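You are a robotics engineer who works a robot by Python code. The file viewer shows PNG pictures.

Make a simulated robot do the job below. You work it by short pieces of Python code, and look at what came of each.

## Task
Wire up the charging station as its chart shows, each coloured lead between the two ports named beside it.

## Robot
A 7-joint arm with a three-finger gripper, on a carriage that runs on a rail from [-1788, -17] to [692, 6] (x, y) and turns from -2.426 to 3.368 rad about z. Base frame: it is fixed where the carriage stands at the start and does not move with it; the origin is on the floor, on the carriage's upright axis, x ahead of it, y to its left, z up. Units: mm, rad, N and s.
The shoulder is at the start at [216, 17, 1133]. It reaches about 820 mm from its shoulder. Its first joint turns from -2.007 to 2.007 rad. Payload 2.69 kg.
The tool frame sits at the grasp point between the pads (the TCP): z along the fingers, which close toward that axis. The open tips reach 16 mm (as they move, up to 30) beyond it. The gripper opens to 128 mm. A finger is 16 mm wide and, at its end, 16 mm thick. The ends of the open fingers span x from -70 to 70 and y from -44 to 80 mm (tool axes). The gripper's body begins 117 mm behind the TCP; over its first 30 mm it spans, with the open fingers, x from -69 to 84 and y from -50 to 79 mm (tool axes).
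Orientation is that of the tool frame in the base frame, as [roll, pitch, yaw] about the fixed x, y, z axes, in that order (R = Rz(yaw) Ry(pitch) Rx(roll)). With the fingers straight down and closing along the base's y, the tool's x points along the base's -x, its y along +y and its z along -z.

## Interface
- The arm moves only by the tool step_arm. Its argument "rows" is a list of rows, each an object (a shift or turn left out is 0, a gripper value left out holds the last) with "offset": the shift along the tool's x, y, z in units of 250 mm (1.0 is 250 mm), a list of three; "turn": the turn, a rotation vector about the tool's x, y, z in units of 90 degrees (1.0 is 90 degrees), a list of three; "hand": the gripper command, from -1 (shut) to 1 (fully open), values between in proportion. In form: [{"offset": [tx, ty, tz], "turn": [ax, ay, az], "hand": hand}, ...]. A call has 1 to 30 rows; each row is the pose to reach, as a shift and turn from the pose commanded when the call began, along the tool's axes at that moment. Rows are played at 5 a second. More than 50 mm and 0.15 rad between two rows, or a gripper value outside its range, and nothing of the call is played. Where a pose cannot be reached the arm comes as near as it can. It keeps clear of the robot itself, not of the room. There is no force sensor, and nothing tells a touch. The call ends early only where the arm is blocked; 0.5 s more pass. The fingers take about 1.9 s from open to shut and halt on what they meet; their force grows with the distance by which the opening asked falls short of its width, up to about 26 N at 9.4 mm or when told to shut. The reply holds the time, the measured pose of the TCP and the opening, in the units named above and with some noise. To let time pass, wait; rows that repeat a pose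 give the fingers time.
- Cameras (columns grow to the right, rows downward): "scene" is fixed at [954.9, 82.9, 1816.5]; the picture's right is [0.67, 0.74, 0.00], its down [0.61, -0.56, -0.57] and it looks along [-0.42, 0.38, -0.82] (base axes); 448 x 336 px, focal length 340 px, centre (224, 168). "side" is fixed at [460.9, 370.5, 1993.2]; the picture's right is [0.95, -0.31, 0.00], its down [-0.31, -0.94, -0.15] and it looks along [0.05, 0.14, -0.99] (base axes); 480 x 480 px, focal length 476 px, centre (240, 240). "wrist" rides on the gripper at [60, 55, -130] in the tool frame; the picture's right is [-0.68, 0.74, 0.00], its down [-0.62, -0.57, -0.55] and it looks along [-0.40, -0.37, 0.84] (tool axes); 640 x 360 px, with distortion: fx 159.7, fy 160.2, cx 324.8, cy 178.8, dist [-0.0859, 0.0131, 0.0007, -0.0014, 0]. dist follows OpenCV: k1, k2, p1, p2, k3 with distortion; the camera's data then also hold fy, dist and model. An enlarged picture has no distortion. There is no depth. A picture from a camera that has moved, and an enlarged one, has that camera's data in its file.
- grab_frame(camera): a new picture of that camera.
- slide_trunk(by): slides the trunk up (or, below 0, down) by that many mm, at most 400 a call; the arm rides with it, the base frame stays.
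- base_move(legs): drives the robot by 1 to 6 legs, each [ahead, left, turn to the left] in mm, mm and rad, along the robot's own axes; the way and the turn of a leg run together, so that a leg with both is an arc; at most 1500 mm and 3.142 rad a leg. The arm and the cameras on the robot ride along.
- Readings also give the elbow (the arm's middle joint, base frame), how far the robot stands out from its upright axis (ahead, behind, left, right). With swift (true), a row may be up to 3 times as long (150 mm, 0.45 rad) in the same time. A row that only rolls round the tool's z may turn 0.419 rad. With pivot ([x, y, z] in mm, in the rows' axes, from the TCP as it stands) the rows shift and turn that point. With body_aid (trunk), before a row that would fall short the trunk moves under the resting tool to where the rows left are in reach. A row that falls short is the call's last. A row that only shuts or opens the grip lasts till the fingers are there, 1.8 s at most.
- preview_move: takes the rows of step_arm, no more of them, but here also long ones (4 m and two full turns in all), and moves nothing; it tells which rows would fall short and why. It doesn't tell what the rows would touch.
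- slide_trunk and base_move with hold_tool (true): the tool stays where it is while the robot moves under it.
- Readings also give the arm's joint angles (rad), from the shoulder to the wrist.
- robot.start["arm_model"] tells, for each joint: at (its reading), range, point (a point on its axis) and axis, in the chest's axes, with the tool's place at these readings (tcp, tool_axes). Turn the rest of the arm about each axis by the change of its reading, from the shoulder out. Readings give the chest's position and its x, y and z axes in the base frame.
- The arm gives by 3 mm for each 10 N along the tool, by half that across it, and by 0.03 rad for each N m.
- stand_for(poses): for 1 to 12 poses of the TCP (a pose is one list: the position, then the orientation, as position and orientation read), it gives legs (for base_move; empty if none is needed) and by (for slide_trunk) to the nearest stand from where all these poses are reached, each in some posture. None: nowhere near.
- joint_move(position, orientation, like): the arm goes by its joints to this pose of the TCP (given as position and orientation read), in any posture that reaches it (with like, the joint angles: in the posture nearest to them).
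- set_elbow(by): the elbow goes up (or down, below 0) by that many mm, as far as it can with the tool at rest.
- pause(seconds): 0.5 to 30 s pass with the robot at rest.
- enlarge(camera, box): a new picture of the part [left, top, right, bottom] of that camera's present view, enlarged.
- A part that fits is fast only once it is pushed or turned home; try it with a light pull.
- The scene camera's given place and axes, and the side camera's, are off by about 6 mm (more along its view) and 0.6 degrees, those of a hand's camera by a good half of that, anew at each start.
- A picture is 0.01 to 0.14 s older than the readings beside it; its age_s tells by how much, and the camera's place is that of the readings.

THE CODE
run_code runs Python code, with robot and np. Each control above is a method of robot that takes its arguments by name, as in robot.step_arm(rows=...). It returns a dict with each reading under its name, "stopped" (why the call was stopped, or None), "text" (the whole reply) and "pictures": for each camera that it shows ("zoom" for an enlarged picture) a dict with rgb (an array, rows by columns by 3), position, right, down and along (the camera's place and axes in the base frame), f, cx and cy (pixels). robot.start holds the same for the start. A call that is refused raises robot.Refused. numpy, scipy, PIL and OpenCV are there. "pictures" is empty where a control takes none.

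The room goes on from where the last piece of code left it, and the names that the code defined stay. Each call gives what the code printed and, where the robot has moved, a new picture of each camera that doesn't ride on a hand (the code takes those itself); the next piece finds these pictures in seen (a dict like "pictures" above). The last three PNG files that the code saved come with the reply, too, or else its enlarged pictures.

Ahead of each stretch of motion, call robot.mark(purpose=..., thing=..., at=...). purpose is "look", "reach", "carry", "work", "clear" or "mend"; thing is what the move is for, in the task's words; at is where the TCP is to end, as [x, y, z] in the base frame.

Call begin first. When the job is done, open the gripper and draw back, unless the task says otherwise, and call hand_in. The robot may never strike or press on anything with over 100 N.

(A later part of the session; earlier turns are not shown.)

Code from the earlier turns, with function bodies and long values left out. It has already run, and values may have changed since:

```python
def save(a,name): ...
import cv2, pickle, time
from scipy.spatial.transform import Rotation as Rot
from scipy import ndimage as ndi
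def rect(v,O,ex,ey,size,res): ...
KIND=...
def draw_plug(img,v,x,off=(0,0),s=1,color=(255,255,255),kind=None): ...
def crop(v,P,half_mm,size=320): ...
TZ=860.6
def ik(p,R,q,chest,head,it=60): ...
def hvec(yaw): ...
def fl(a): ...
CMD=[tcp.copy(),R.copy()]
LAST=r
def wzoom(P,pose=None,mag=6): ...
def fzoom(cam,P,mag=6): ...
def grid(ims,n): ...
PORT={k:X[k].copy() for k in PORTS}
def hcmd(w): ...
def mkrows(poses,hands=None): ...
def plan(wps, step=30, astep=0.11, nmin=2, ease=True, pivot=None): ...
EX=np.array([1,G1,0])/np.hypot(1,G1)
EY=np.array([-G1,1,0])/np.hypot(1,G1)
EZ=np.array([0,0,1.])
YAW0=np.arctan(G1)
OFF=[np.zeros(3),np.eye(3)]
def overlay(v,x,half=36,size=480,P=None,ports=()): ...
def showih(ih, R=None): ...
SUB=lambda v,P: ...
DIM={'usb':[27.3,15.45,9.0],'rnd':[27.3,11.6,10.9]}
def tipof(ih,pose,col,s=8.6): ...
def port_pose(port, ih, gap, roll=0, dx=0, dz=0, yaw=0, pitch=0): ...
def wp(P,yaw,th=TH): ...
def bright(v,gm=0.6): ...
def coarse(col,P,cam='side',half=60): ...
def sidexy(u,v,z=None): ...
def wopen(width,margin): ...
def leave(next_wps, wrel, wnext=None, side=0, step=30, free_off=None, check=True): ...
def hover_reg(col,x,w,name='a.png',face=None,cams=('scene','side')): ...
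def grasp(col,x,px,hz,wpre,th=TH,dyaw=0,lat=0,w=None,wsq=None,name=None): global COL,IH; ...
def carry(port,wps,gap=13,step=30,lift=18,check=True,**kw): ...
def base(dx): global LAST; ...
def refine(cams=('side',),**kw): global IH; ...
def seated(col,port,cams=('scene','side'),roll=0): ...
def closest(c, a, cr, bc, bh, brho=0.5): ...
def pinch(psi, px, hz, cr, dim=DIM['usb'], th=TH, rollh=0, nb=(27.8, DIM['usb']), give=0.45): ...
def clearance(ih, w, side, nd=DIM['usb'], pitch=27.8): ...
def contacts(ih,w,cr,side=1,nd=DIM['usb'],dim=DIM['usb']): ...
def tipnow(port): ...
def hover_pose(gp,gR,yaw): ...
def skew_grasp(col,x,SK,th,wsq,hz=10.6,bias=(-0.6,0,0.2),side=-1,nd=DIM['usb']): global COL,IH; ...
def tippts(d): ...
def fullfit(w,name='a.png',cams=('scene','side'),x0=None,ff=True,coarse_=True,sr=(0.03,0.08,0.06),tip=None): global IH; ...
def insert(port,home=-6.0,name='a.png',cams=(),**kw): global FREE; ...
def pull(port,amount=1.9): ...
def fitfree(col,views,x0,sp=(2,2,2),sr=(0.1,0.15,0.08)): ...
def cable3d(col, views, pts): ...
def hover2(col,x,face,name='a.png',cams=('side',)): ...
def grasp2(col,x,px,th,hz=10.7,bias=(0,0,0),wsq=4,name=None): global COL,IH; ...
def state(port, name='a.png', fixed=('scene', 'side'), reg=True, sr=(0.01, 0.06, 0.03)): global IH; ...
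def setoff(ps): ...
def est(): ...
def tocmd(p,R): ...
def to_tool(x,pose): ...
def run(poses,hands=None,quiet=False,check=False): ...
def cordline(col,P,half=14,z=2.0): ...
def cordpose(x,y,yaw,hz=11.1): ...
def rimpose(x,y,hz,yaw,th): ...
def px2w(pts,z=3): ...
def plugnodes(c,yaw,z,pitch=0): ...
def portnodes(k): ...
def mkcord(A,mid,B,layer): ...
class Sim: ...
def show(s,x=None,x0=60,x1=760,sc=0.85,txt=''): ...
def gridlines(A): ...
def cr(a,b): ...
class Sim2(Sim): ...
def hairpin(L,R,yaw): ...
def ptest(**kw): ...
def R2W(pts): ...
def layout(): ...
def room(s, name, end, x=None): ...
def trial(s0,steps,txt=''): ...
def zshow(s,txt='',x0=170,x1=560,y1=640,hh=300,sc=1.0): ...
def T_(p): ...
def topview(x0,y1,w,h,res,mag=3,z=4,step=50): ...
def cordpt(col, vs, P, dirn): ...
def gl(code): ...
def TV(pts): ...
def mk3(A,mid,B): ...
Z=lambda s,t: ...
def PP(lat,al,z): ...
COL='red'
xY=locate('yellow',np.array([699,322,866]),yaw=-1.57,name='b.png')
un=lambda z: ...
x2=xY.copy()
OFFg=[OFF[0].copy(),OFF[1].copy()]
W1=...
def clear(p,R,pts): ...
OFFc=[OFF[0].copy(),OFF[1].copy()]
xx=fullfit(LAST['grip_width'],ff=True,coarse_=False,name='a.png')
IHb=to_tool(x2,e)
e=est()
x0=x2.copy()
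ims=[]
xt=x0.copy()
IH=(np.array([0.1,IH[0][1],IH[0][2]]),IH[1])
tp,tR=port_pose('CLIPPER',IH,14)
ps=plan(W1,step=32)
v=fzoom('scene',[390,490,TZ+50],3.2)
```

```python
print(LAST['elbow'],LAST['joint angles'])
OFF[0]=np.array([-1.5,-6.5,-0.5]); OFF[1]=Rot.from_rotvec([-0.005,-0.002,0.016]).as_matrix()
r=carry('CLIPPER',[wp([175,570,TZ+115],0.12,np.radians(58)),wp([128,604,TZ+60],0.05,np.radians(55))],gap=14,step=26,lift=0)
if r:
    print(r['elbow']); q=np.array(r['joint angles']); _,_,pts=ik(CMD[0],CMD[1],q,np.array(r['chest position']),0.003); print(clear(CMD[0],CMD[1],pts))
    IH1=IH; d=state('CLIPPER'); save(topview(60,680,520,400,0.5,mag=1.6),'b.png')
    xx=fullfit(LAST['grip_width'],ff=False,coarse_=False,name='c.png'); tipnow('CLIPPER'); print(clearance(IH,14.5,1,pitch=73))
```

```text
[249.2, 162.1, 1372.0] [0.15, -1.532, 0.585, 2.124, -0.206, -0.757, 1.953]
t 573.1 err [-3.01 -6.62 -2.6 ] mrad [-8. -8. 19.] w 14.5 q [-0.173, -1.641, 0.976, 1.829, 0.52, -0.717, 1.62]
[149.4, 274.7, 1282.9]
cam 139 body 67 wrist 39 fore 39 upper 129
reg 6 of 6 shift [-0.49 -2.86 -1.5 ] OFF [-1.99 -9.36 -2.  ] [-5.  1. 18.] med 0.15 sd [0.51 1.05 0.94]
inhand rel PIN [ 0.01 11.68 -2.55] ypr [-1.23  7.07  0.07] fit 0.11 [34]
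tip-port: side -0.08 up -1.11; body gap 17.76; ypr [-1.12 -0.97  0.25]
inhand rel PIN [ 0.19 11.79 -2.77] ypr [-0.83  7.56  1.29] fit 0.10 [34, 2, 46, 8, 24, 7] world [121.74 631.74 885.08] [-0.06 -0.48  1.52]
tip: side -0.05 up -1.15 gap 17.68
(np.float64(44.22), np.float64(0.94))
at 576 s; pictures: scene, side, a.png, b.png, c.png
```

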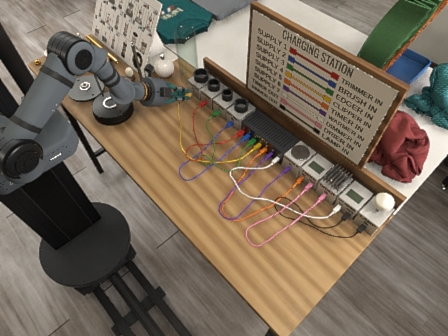

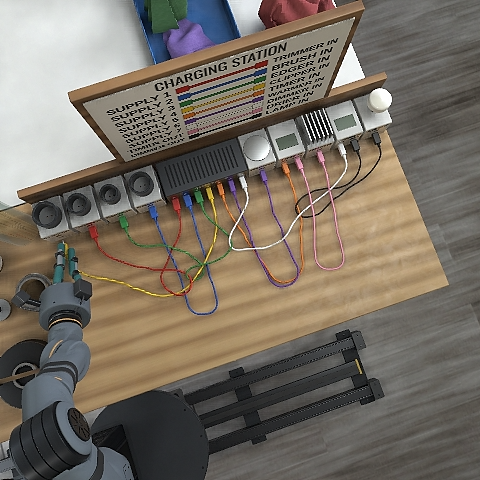

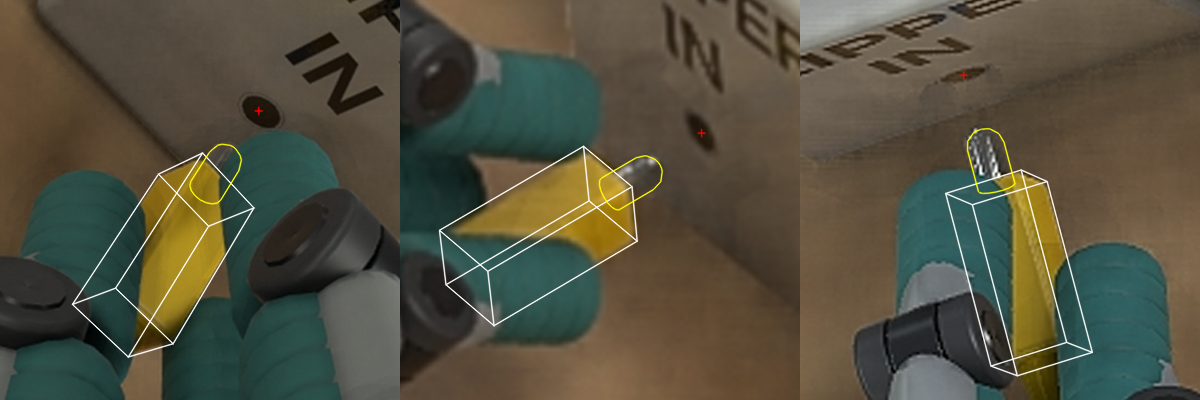

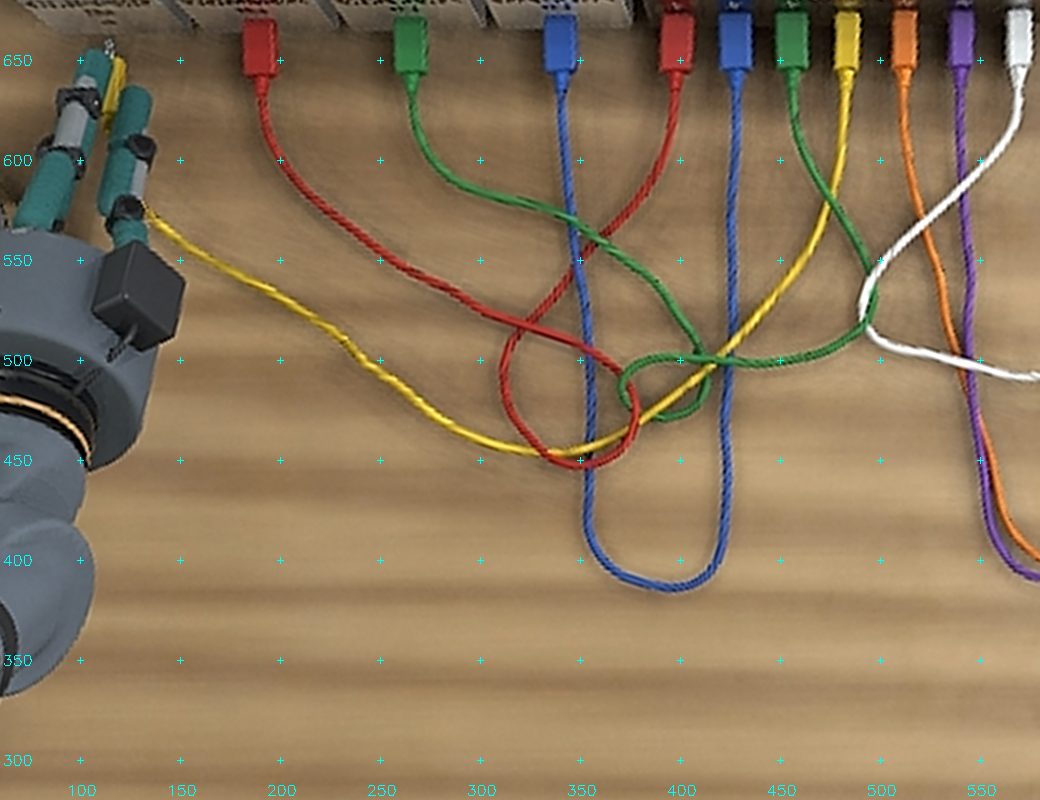

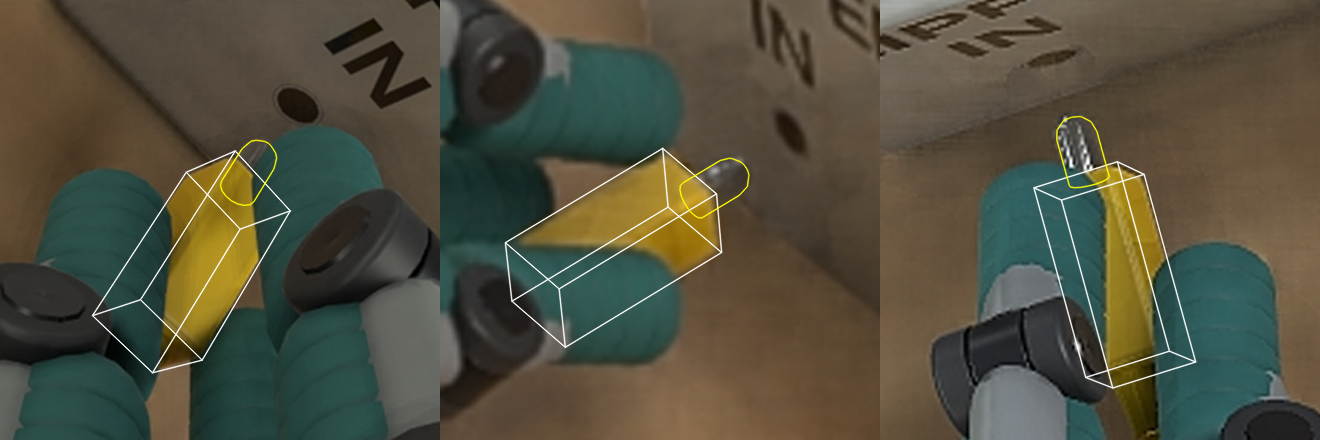

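```python
xx=fullfit(LAST['grip_width'],ff=True,coarse_=False,name='c.png'); tipnow('CLIPPER'); print(clearance(IH,14.5,1,pitch=73),OFF[0])
e=est(); fv=[fzoom(c,xx[:3]) for c in ('scene','side')]
Pt=tipof(IH,e,COL,-3)
save(grid([overlay(v,xx,14,480,P=Pt+EY*3,ports=['CLIPPER']) for v in fv+[wzoom(Pt,e)]],3),'a.png')
```

```text
fingers [-0.02 -0.69  0.82] [57, 122]
inhand rel PIN [ 0.46 12.31 -3.3 ] ypr [-0.45  7.25  2.43] fit 0.09 [34, 2, 45, 10, 25, 3] world [121.98 631.5  885.29] [ 0.33 -0.79  2.72]
tip: side 0.04 up -1.06 gap 17.92
(np.float64(44.62), np.float64(1.53)) [ -2.01 -10.05  -1.19]
at 581 s; pictures: c.png, a.png
```

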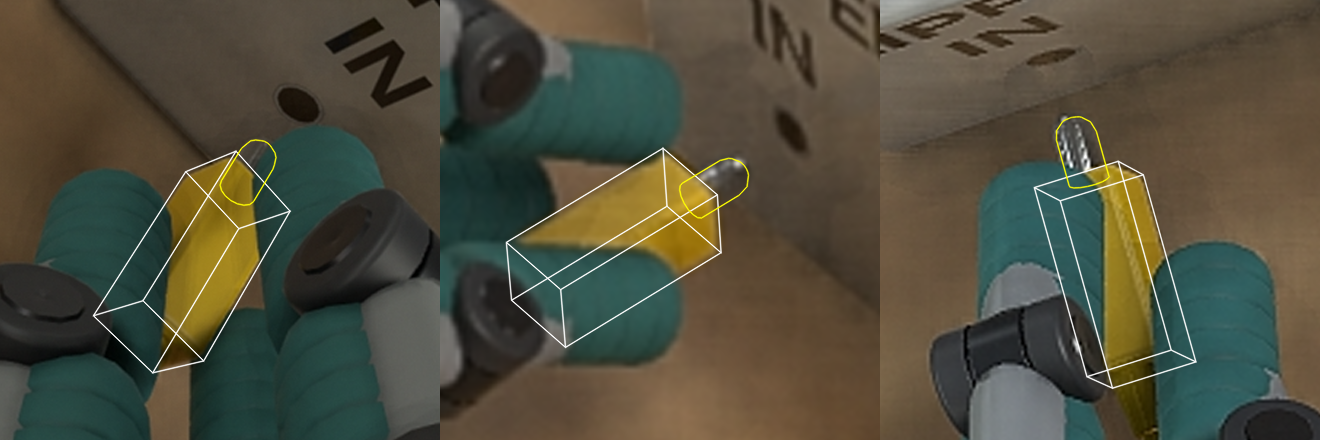

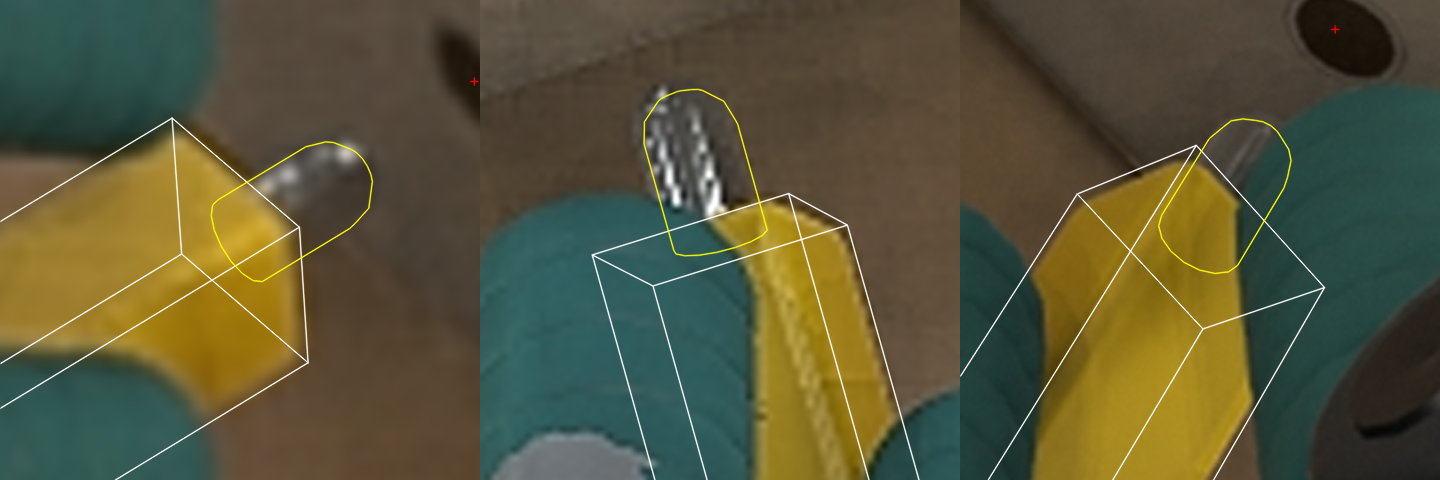

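```python
g=insert('CLIPPER',dx=0.25,dz=-0.05,roll=float(xx[5]),pitch=np.radians(0.4))
print('gap',g)
if g is not False:
    fullfit(LAST['grip_width'],ff=True,coarse_=False,name='c.png',tip=False); tipnow('CLIPPER'); print(clearance(IH,14.5,1,pitch=73))
```

```text
t 582.8 err [-4.44 -9.02 -1.83] mrad [-12.  -5.  12.] w 14.5 q [-0.192, -1.613, 0.997, 1.787, 0.513, -0.707, 1.613]
reg 5 of 5 shift [ 0.34 -2.05 -0.03] OFF [ -1.68 -12.1   -1.22] [-6.  0. 17.] med 0.10 sd [0.5  1.04 0.99]
inhand rel PIN [ 0.01 11.81 -2.79] ypr [-1.55  5.93  2.7 ] fit 0.06 [34]
tip-port: side 0.57 up -0.10; body gap 5.54; ypr [-1.12 -1.02  2.83]
t 584.8 err [ -2.63 -11.52  -2.03] mrad [-17.  -7.  14.] w 14.5 q [-0.211, -1.588, 1.0, 1.765, 0.508, -0.679, 1.595]
reg 3 of 3 shift [ 0.09 -0.36 -0.11] OFF [ -1.56 -15.16  -1.33] [-6. -0. 17.] med 0.02 sd [0.53 1.08 1.05]
inhand rel PIN [ 0.   11.68 -2.66] ypr [-1.56  6.03  2.79] fit 0.03 [35]
tip-port: side 0.65 up -0.03; body gap -0.29; ypr [-1.11 -0.92  2.9 ]
gap -0.2860806412590087
fingers [-0.21 -0.62  0.49] [60, 125]
inhand rel PIN [ 0.26 12.03 -3.03] ypr [-0.56  7.17  2.19] fit 0.06 [37, 42, 23] world [122.13 649.39 886.45] [0.55 0.22 2.43]
tip: side 0.31 up 0.49 gap 0.03
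(np.float64(44.38), np.float64(1.32))
at 589 s; pictures: scene, side, a.png, c.png
```

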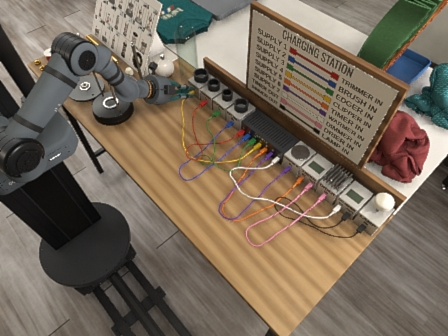

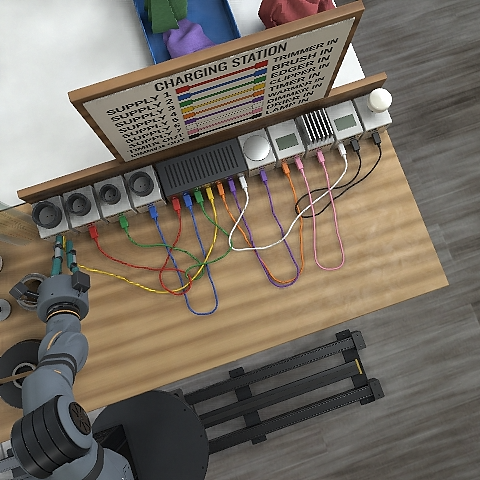

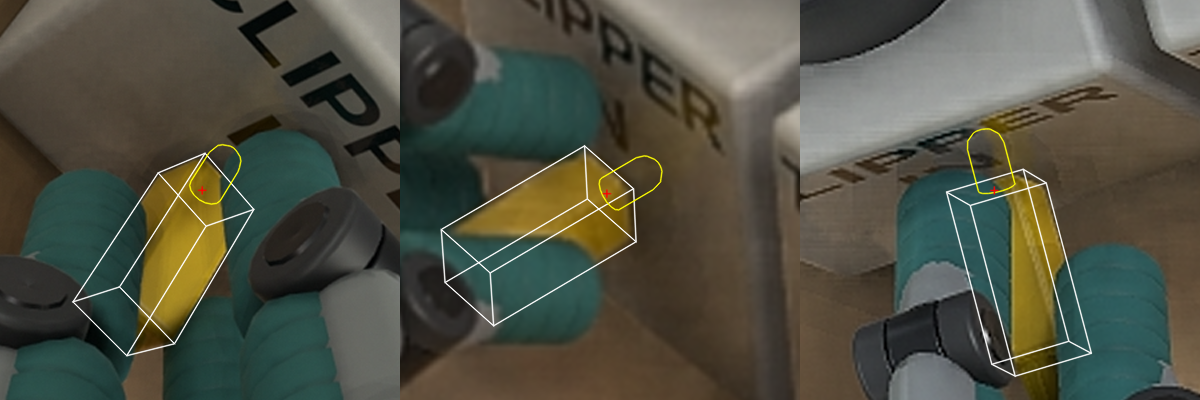

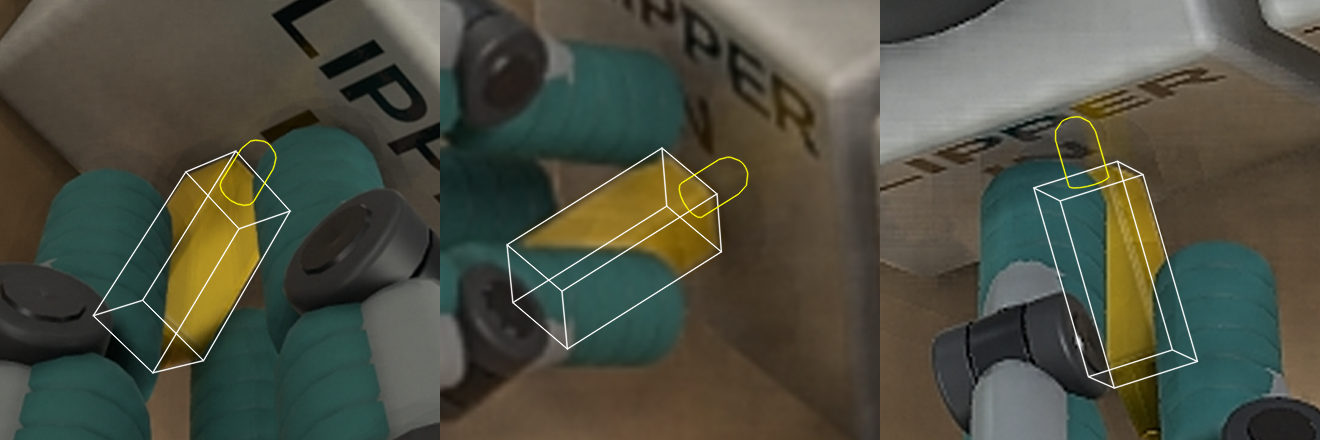

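```python
pull('CLIPPER')
fullfit(LAST['grip_width'],ff=True,coarse_=False,name='c.png',tip=False); tipnow('CLIPPER'); print(OFF[0],FREE[0])
```

```text
t 591.3 err [-2.72 -4.19 -2.43] mrad [-7. -6. 11.] w 14.5 q [-0.195, -1.607, 1.002, 1.773, 0.51, -0.707, 1.611]
reg 3 of 3 shift [ 0.18 -0.05 -0.31] OFF [-1.67 -8.19 -1.14] [-6. -0. 17.] med 0.01 sd [0.53 1.09 1.05]
hand came back 0.05 mm under the pull
fingers [ 0.03 -0.32  0.28] [59, 123]
inhand rel PIN [ 0.24 12.19 -2.97] ypr [-0.17  8.19  2.03] fit 0.10 [36, 43, 24] world [122.32 649.2  886.46] [0.93 1.25 2.31]
tip: side 0.34 up 0.90 gap 0.23
[-1.64 -8.51 -0.87] [ -2.01 -10.05  -1.19]
at 594 s; pictures: scene, side, c.png
```

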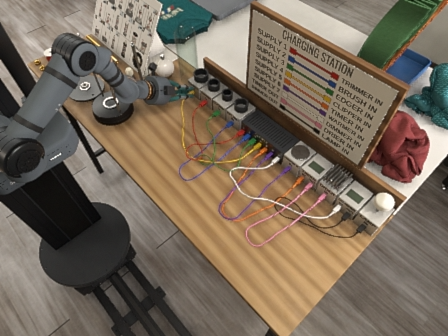

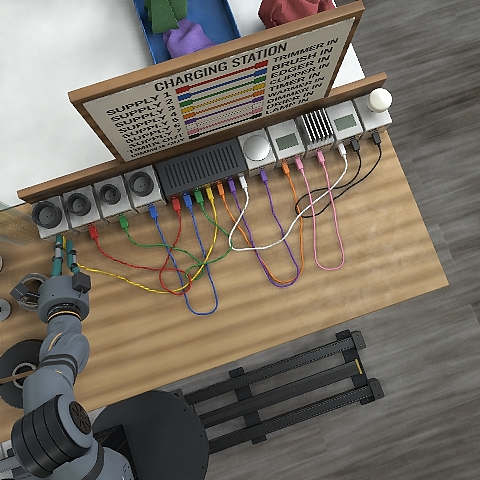

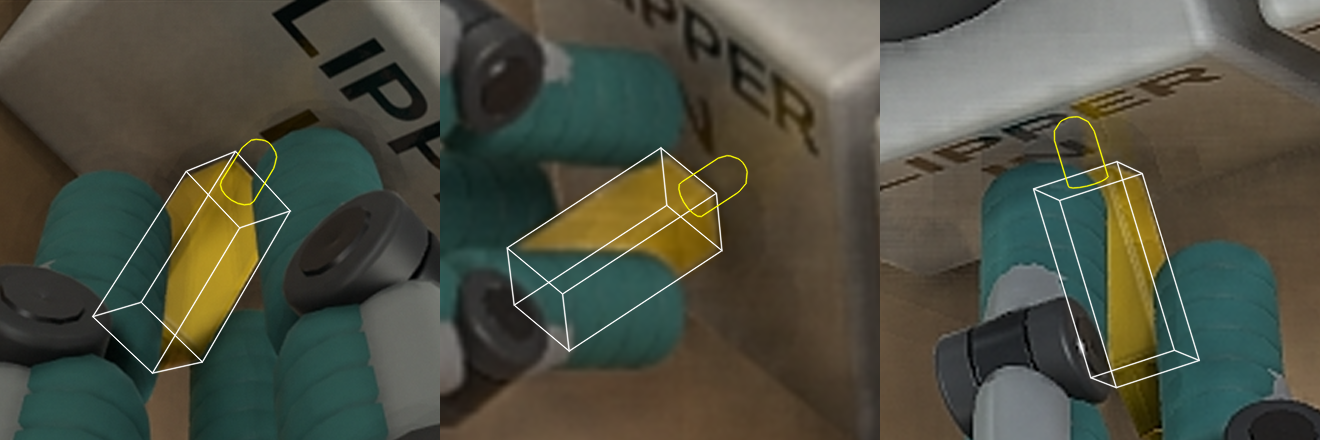

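```python
ALL=[('red','TRIMMER'),('green','EDGER'),('blue','BRUSH'),('red','S1'),('blue','S2'),('green','S3'),('yellow','S4'),('orange','S5'),('purple','S6'),('white','S7'),('purple','WARMER'),('orange','TIMERIN'),('pink','TIMEROUT'),('pink','DRIER'),('white','DIMIN'),('black','DIMOUT'),('black','LAMP')]
ims=[]
for col,k in ALL:
    x,vs=seated(col,k)
    d=np.array(DIM[KIND[col]],float); xn=np.r_[PORT[k]-EY*d[0]/2,YAW0,0,0,d]
    v=fzoom('side',xn[:3]); cv=crop(v,xn[:3]+EY*3,24,260); im=cv['rgb'].copy(); draw_plug(im,cv,xn); cv2.putText(im,k,(4,16),0,0.55,(0,255,255),1,cv2.LINE_AA); ims.append(im)
save(grid(ims,6),'a.png')
ims=[]
for k in ('DIMOUT','LAMP'):
    d=np.array(DIM['usb'],float); xn=np.r_[PORT[k]-EY*d[0]/2,YAW0,0,0,d]
    for c in ('side','scene'):
        v=fzoom(c,xn[:3]); cv=crop(v,xn[:3]+EY*2,26,390); im=bright(cv)['rgb'].copy() if isinstance(bright(cv),dict) else bright(cv).copy(); ims.append(im.copy()); draw_plug(im,cv,xn); ims.append(im)
save(grid(ims,4),'b.png')
```

```text
TRIMMER red front: side -0.14 up -0.15 gap -0.06 ypr [ 0.05  2.38 -1.03] fit 0.11 [98, 101]
EDGER green front: side -0.26 up -0.30 gap -0.31 ypr [0.17 1.29 4.76] fit 0.10 [92, 98]
BRUSH blue front: side -0.16 up -0.11 gap -0.20 ypr [-0.06  1.17 -2.5 ] fit 0.07 [97, 99]
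S1 red front: side -0.06 up -0.31 gap 0.02 ypr [-2.76  0.5  -3.1 ] fit 0.10 [85, 95]
S2 blue front: side 0.22 up -0.24 gap -0.08 ypr [-0.16  1.94 -3.67] fit 0.09 [77, 81]
S3 green front: side -0.06 up -0.19 gap -0.58 ypr [ 0.13  1.5  -4.51] fit 0.08 [82, 76]
S4 yellow front: side -0.15 up -1.24 gap 0.24 ypr [-2.33 -0.73  1.63] fit 0.06 [51, 87]
S5 orange front: side -0.12 up -0.58 gap 0.03 ypr [-1.71 -0.06  1.68] fit 0.07 [39, 78]
S6 purple front: side -0.11 up -0.41 gap -0.74 ypr [-1.28  1.39  2.76] fit 0.09 [82, 77]
S7 white front: side 0.05 up -0.09 gap 0.00 ypr [-0.44  2.42  1.79] fit 0.10 [92, 89]
WARMER purple front: side -0.06 up -0.72 gap 0.07 ypr [-1.92  0.85  2.82] fit 0.08 [89, 91]
TIMERIN orange front: side 0.12 up -0.35 gap -0.07 ypr [0.43 1.36 0.62] fit 0.08 [89, 91]
TIMEROUT pink front: side 0.27 up -0.09 gap 0.02 ypr [ 1.9  -0.11 -0.06] fit 0.08 [90, 91]
DRIER pink front: side 0.08 up -0.29 gap 0.13 ypr [-0.13  1.42 -0.39] fit 0.07 [90, 90]
DIMIN white front: side -0.00 up 0.10 gap -0.05 ypr [-0.86  0.24 -1.56] fit 0.09 [90, 92]
DIMOUT black front: side -0.22 up 0.50 gap 0.78 ypr [0.5  1.06 4.24] fit 0.08 [74, 77]
LAMP black front: side -0.12 up 0.13 gap 0.34 ypr [-1.62  0.07  0.8 ] fit 0.07 [82, 71]
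at 614 s; pictures: a.png, b.png
```

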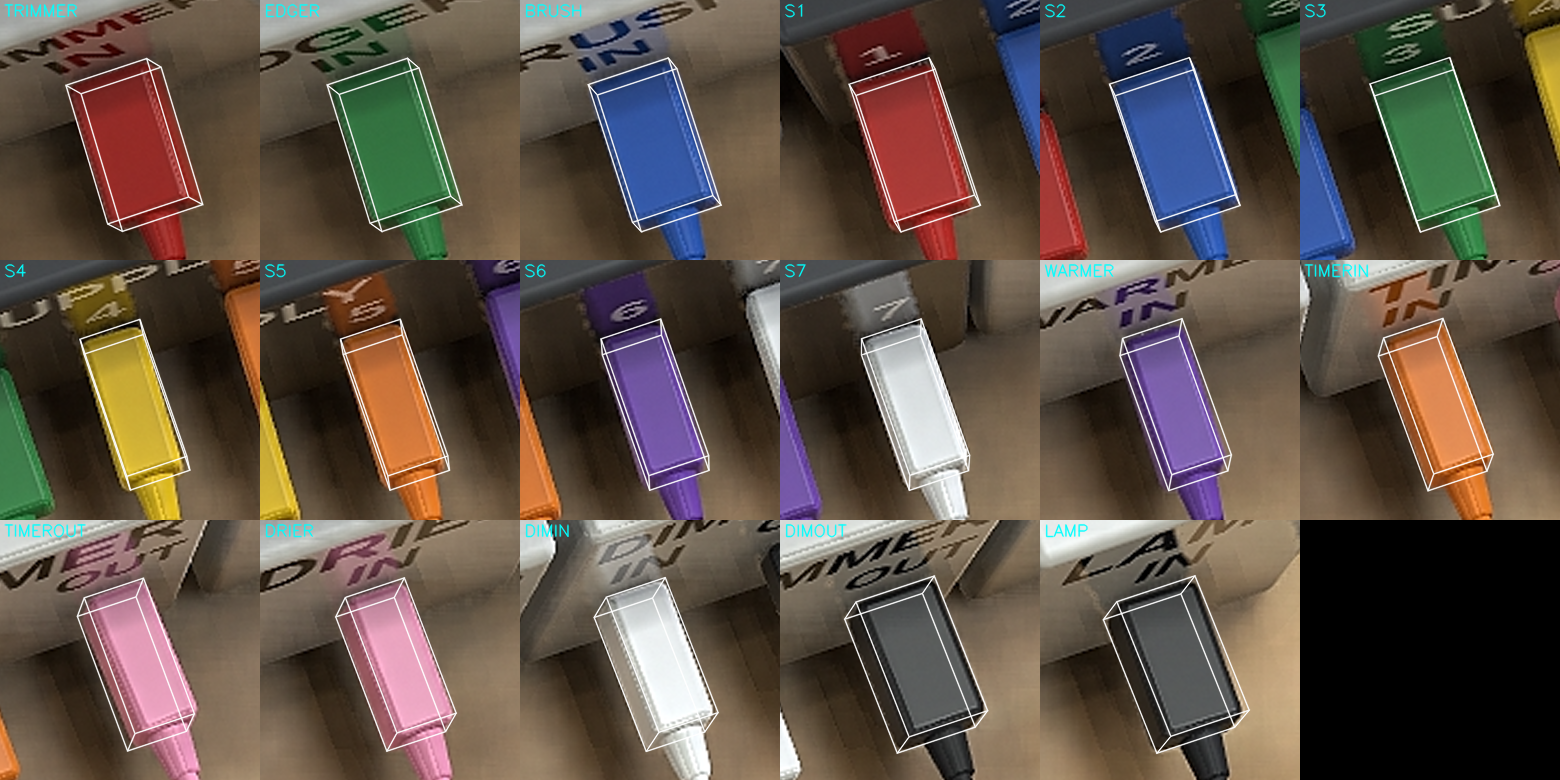

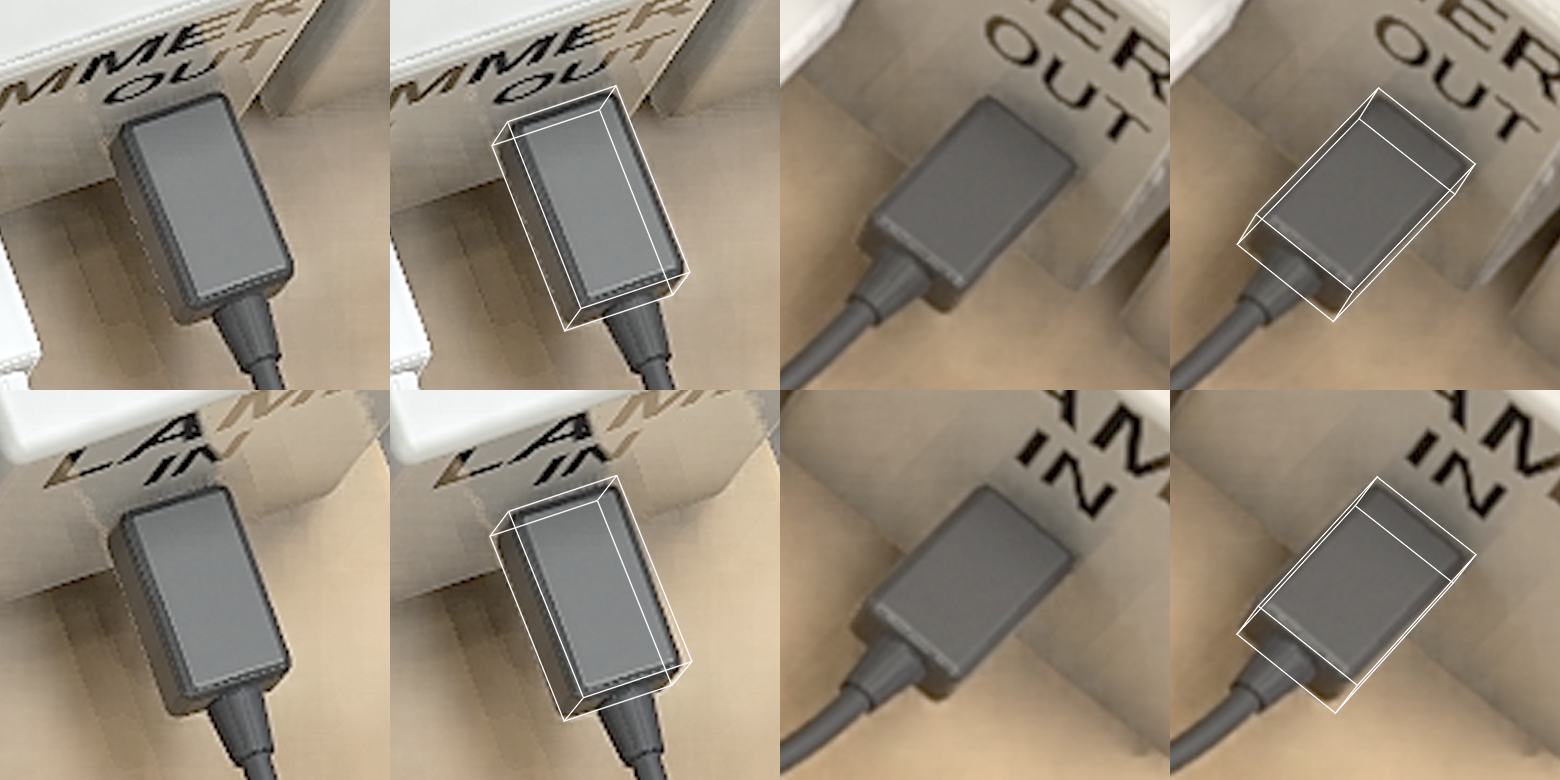

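```python
ims=[]
for c in ('side','scene'):
    v=fzoom(c,PORT['S4']-EY*14+EX*14); cv=crop(v,PORT['S4']-EY*14+EX*14,48,780); im=cv['rgb'].copy(); ims.append(im.copy())
    for col,k in [('green','S3'),('yellow','S4'),('orange','S5'),('purple','S6')]:
        d=np.array(DIM[KIND[col]],float); draw_plug(im,cv,np.r_[PORT[k]-EY*d[0]/2,YAW0,0,0,d])
    ims.append(im)
save(grid(ims,2),'a.png')
```

```text
at 617 s; pictures: a.png
```

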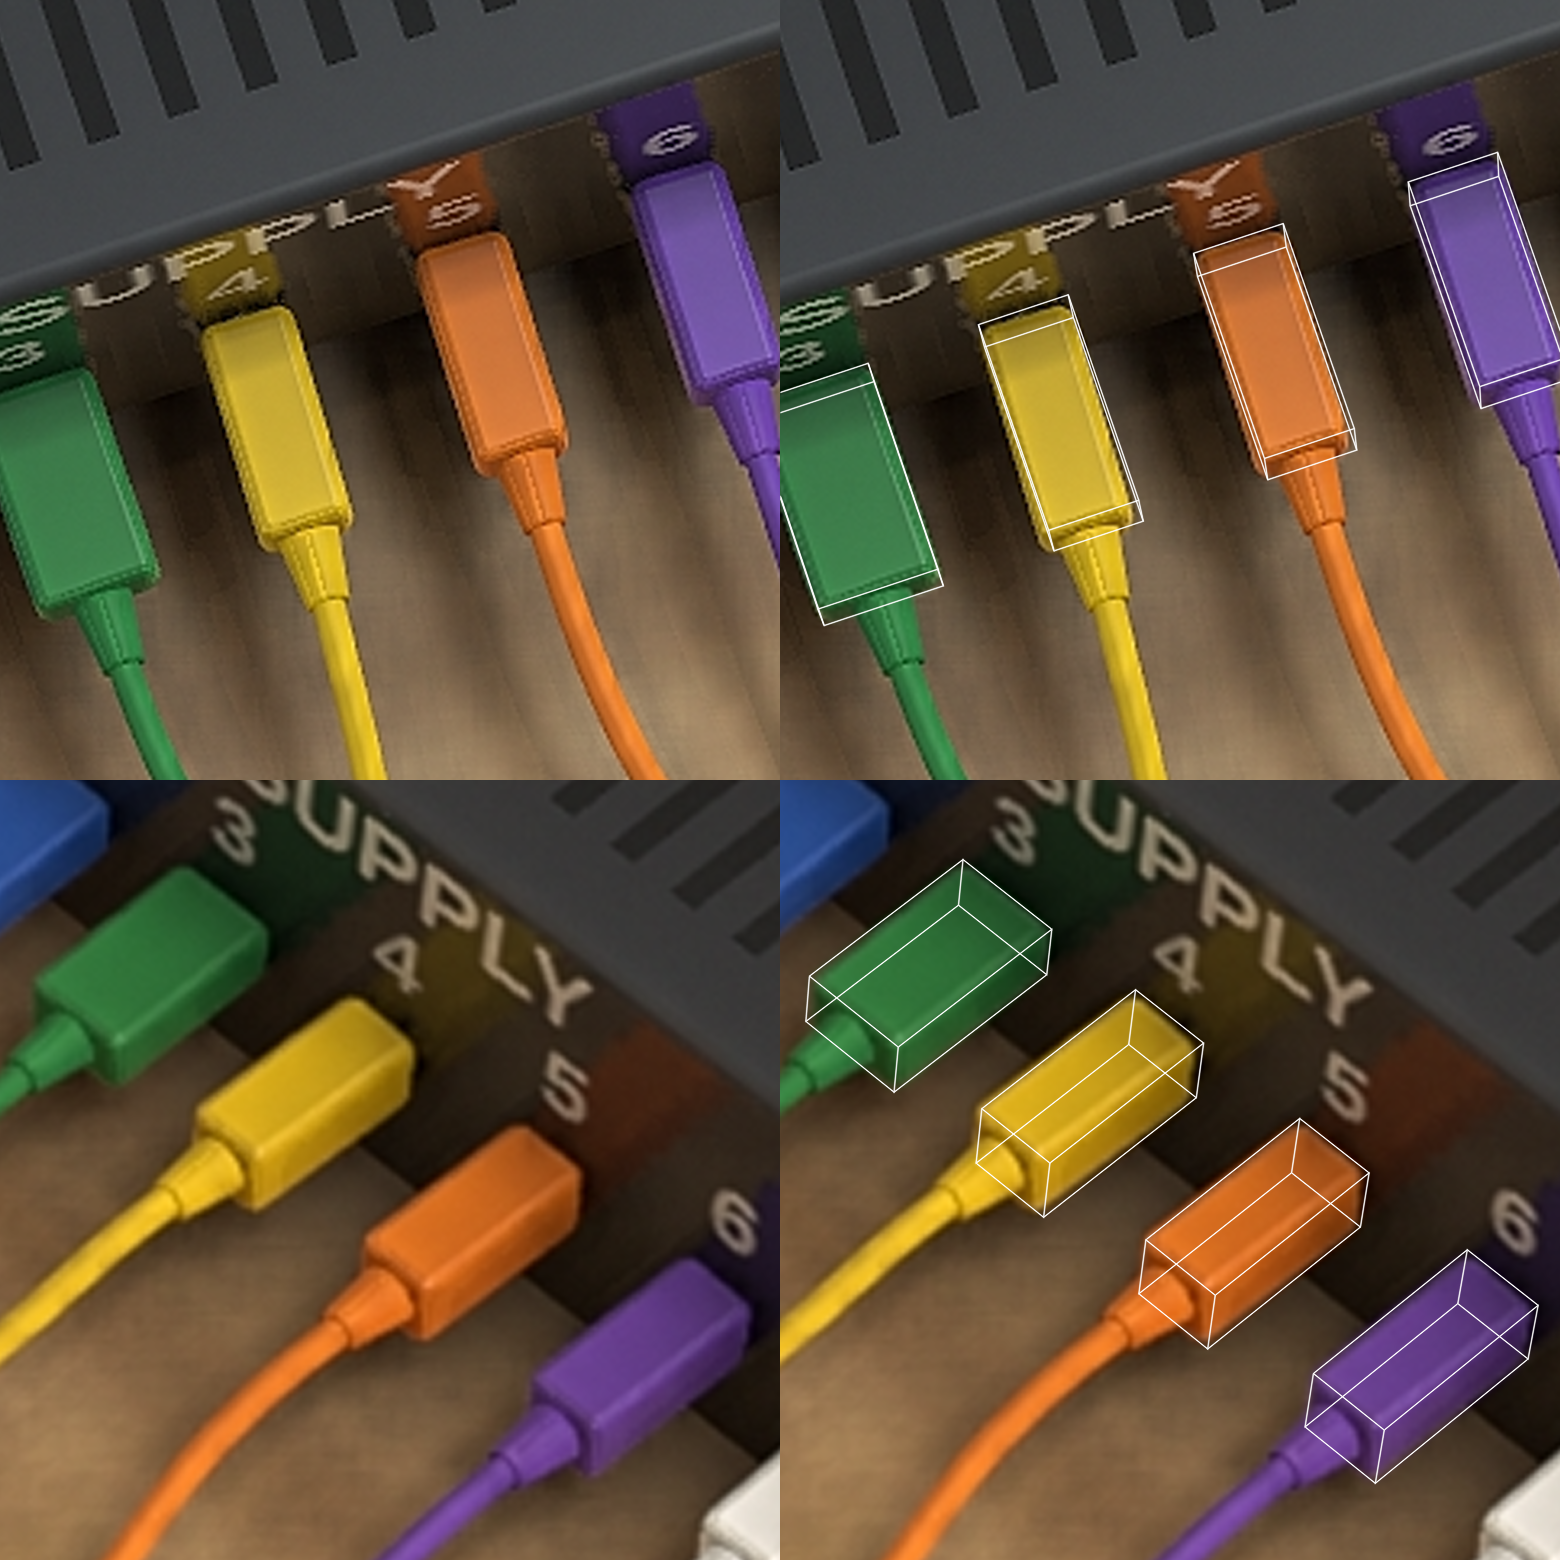

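```python
import glob
RND=[('yellow','S4'),('orange','S5'),('purple','S6'),('white','S7'),('purple','WARMER'),('orange','TIMERIN'),('pink','TIMEROUT'),('pink','DRIER'),('white','DIMIN')]
rows_=[]
for cam in ('side','scene'):
    ims=[]
    for col,k in RND:
        acc=0
        for rep in range(3):
            v=fzoom(cam,PORT[k]-EY*18); acc=acc+rect(v,PORT[k]-EX*9+EY*4+EZ*(5.0),EX,-EY,(18+1e-6,46+1e-6),0.1).astype(float)
        A=np.ascontiguousarray((acc/3).astype(np.uint8))
        for yy in (0,27.3): cv2.line(A,(0,int((4+yy)*10)),(25,int((4+yy)*10)),(0,255,255),1); cv2.line(A,(155,int((4+yy)*10)),(180,int((4+yy)*10)),(0,255,255),1)
        cv2.putText(A,k,(3,452),0,0.5,(0,255,255),1,cv2.LINE_AA); ims.append(A)
        pr_=(acc/3)[:,65:115].sum(2).mean(1); g_=ndi.gaussian_filter1d(pr_,2,order=1)
        f0=20+np.argmax(np.abs(g_[20:75])); r0=285+np.argmin(g_[285:340])
        print(cam,k,'front edge %.1f rear edge %.1f'%(f0/10-4,r0/10-4))
    rows_.append(np.hstack(ims))
save(np.vstack(rows_),'a.png')
```

```text
side S4 front edge 0.6 rear edge 27.6
side S5 front edge 0.1 rear edge 27.1
side S6 front edge -2.0 rear edge 26.4
side S7 front edge 0.3 rear edge 27.5
side WARMER front edge 1.8 rear edge 26.6
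side TIMERIN front edge 1.5 rear edge 26.3
side TIMEROUT front edge 0.1 rear edge 27.1
side DRIER front edge 0.4 rear edge 27.6
side DIMIN front edge 0.0 rear edge 27.0
scene S4 front edge 0.5 rear edge 27.8
scene S5 front edge 0.0 rear edge 27.2
scene S6 front edge 0.2 rear edge 27.6
scene S7 front edge 0.2 rear edge 27.8
scene WARMER front edge 0.4 rear edge 27.9
scene TIMERIN front edge 0.2 rear edge 27.5
scene TIMEROUT front edge 0.0 rear edge 27.0
scene DRIER front edge 0.4 rear edge 28.0
scene DIMIN front edge -0.1 rear edge 26.9
at 624 s; pictures: a.png
```

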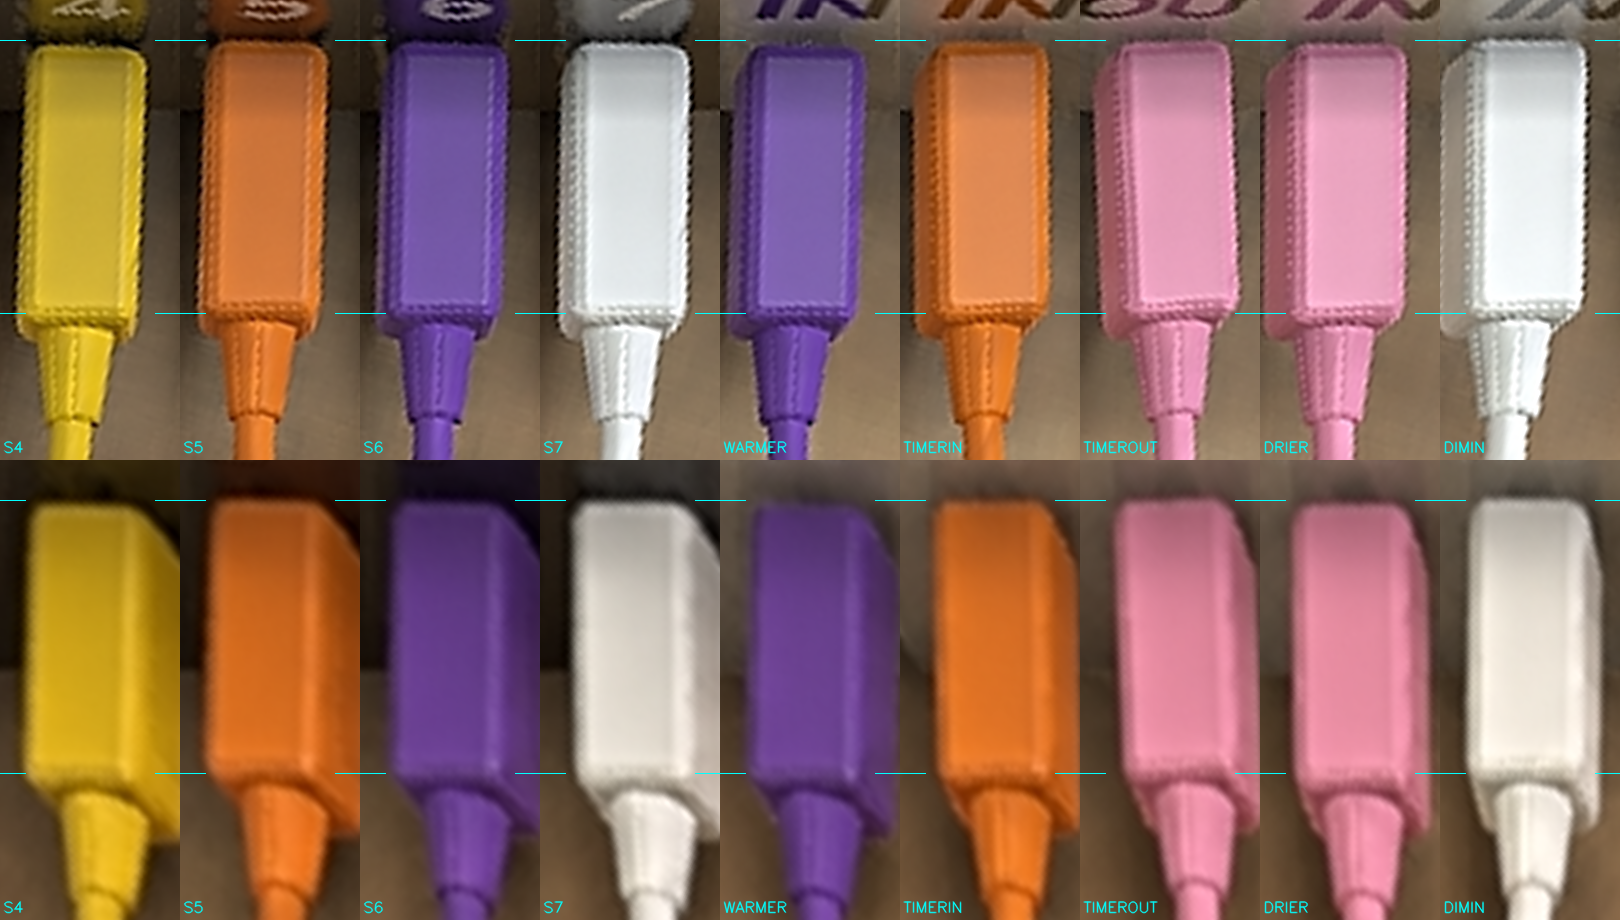

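```python
W=[wp([175,585,TZ+95],0.08,np.radians(57)), wp([330,520,TZ+190],0.0,np.radians(61))]
print(W[-1][0])
# build the poses as leave() does, but open wide only when well clear
p,R=CMD[0].copy(),CMD[1].copy()
first=[(p,R),(p+EZ*5-EY*2,R),(p+EZ*15-EY*8,R)]
CMD[0],CMD[1]=first[-1]
rest=plan([(p+EZ*36-EY*24,R)]+W,step=28)
CMD[0],CMD[1]=p,R
ps=first+rest
hs=[hcmd(20) if q[0][2]<p[2]+55 else 1.0 for q in ps]
for q,h in zip(ps,hs): print(np.round(q[0]),round(h,2))
print(robot.preview_move(rows=mkrows(ps,hs))['text'])
```

```text
[ 331.64  513.63 1070.01]
[124. 633. 912.] -0.69
[124. 631. 917.] -0.69
[124. 625. 927.] -0.69
[124. 616. 940.] -0.69
[130. 602. 956.] -0.69
[154. 590. 966.] -0.69
[180. 579. 977.] 1.0
[201. 569. 989.] 1.0
[ 223.  558. 1002.] 1.0
[ 244.  549. 1015.] 1.0
[ 265.  539. 1028.] 1.0
[ 287.  530. 1041.] 1.0
[ 308.  522. 1055.] 1.0
[ 324.  516. 1065.] 1.0
[ 332.  514. 1070.] 1.0
every row is in reach
at 626 s; pictures: scene, side
```

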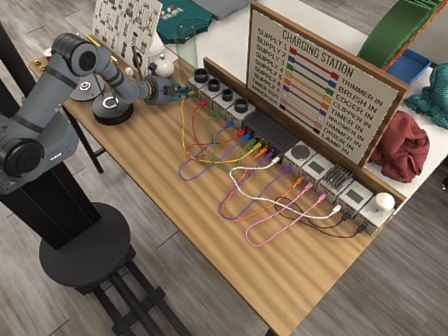

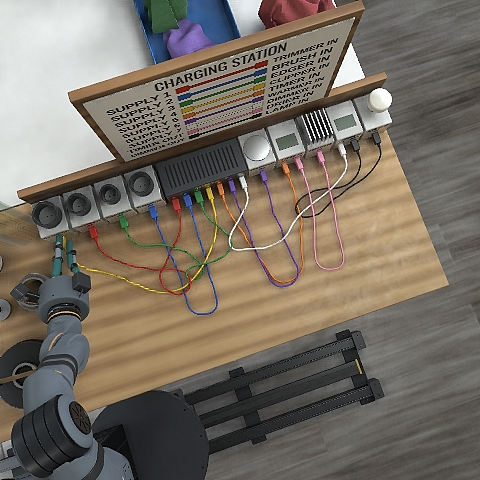

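```python
robot.mark(purpose='clear',thing='yellow lead, CLIPPER IN',at=[float(v) for v in np.round(ps[-1][0])])
r=run(ps,hs)
print({k:v for k,v in LAST.items() if k in ('stopped','time','position','orientation','grip_width','elbow')})
```

```text
t 630.2 err [-2.54  0.37 -0.01] mrad [-14.  -2.  16.] w 127.9 q [0.197, -1.393, 0.492, 2.094, -0.452, -0.653, 2.093]
{'stopped': None, 'time': 630.2, 'position': [329.1, 514.0, 1070.0], 'orientation': [2.084, 0.002, 3.14], 'grip_width': 127.9, 'elbow': [274.1, 125.2, 1386.4]}
at 630 s; pictures: scene, side
```

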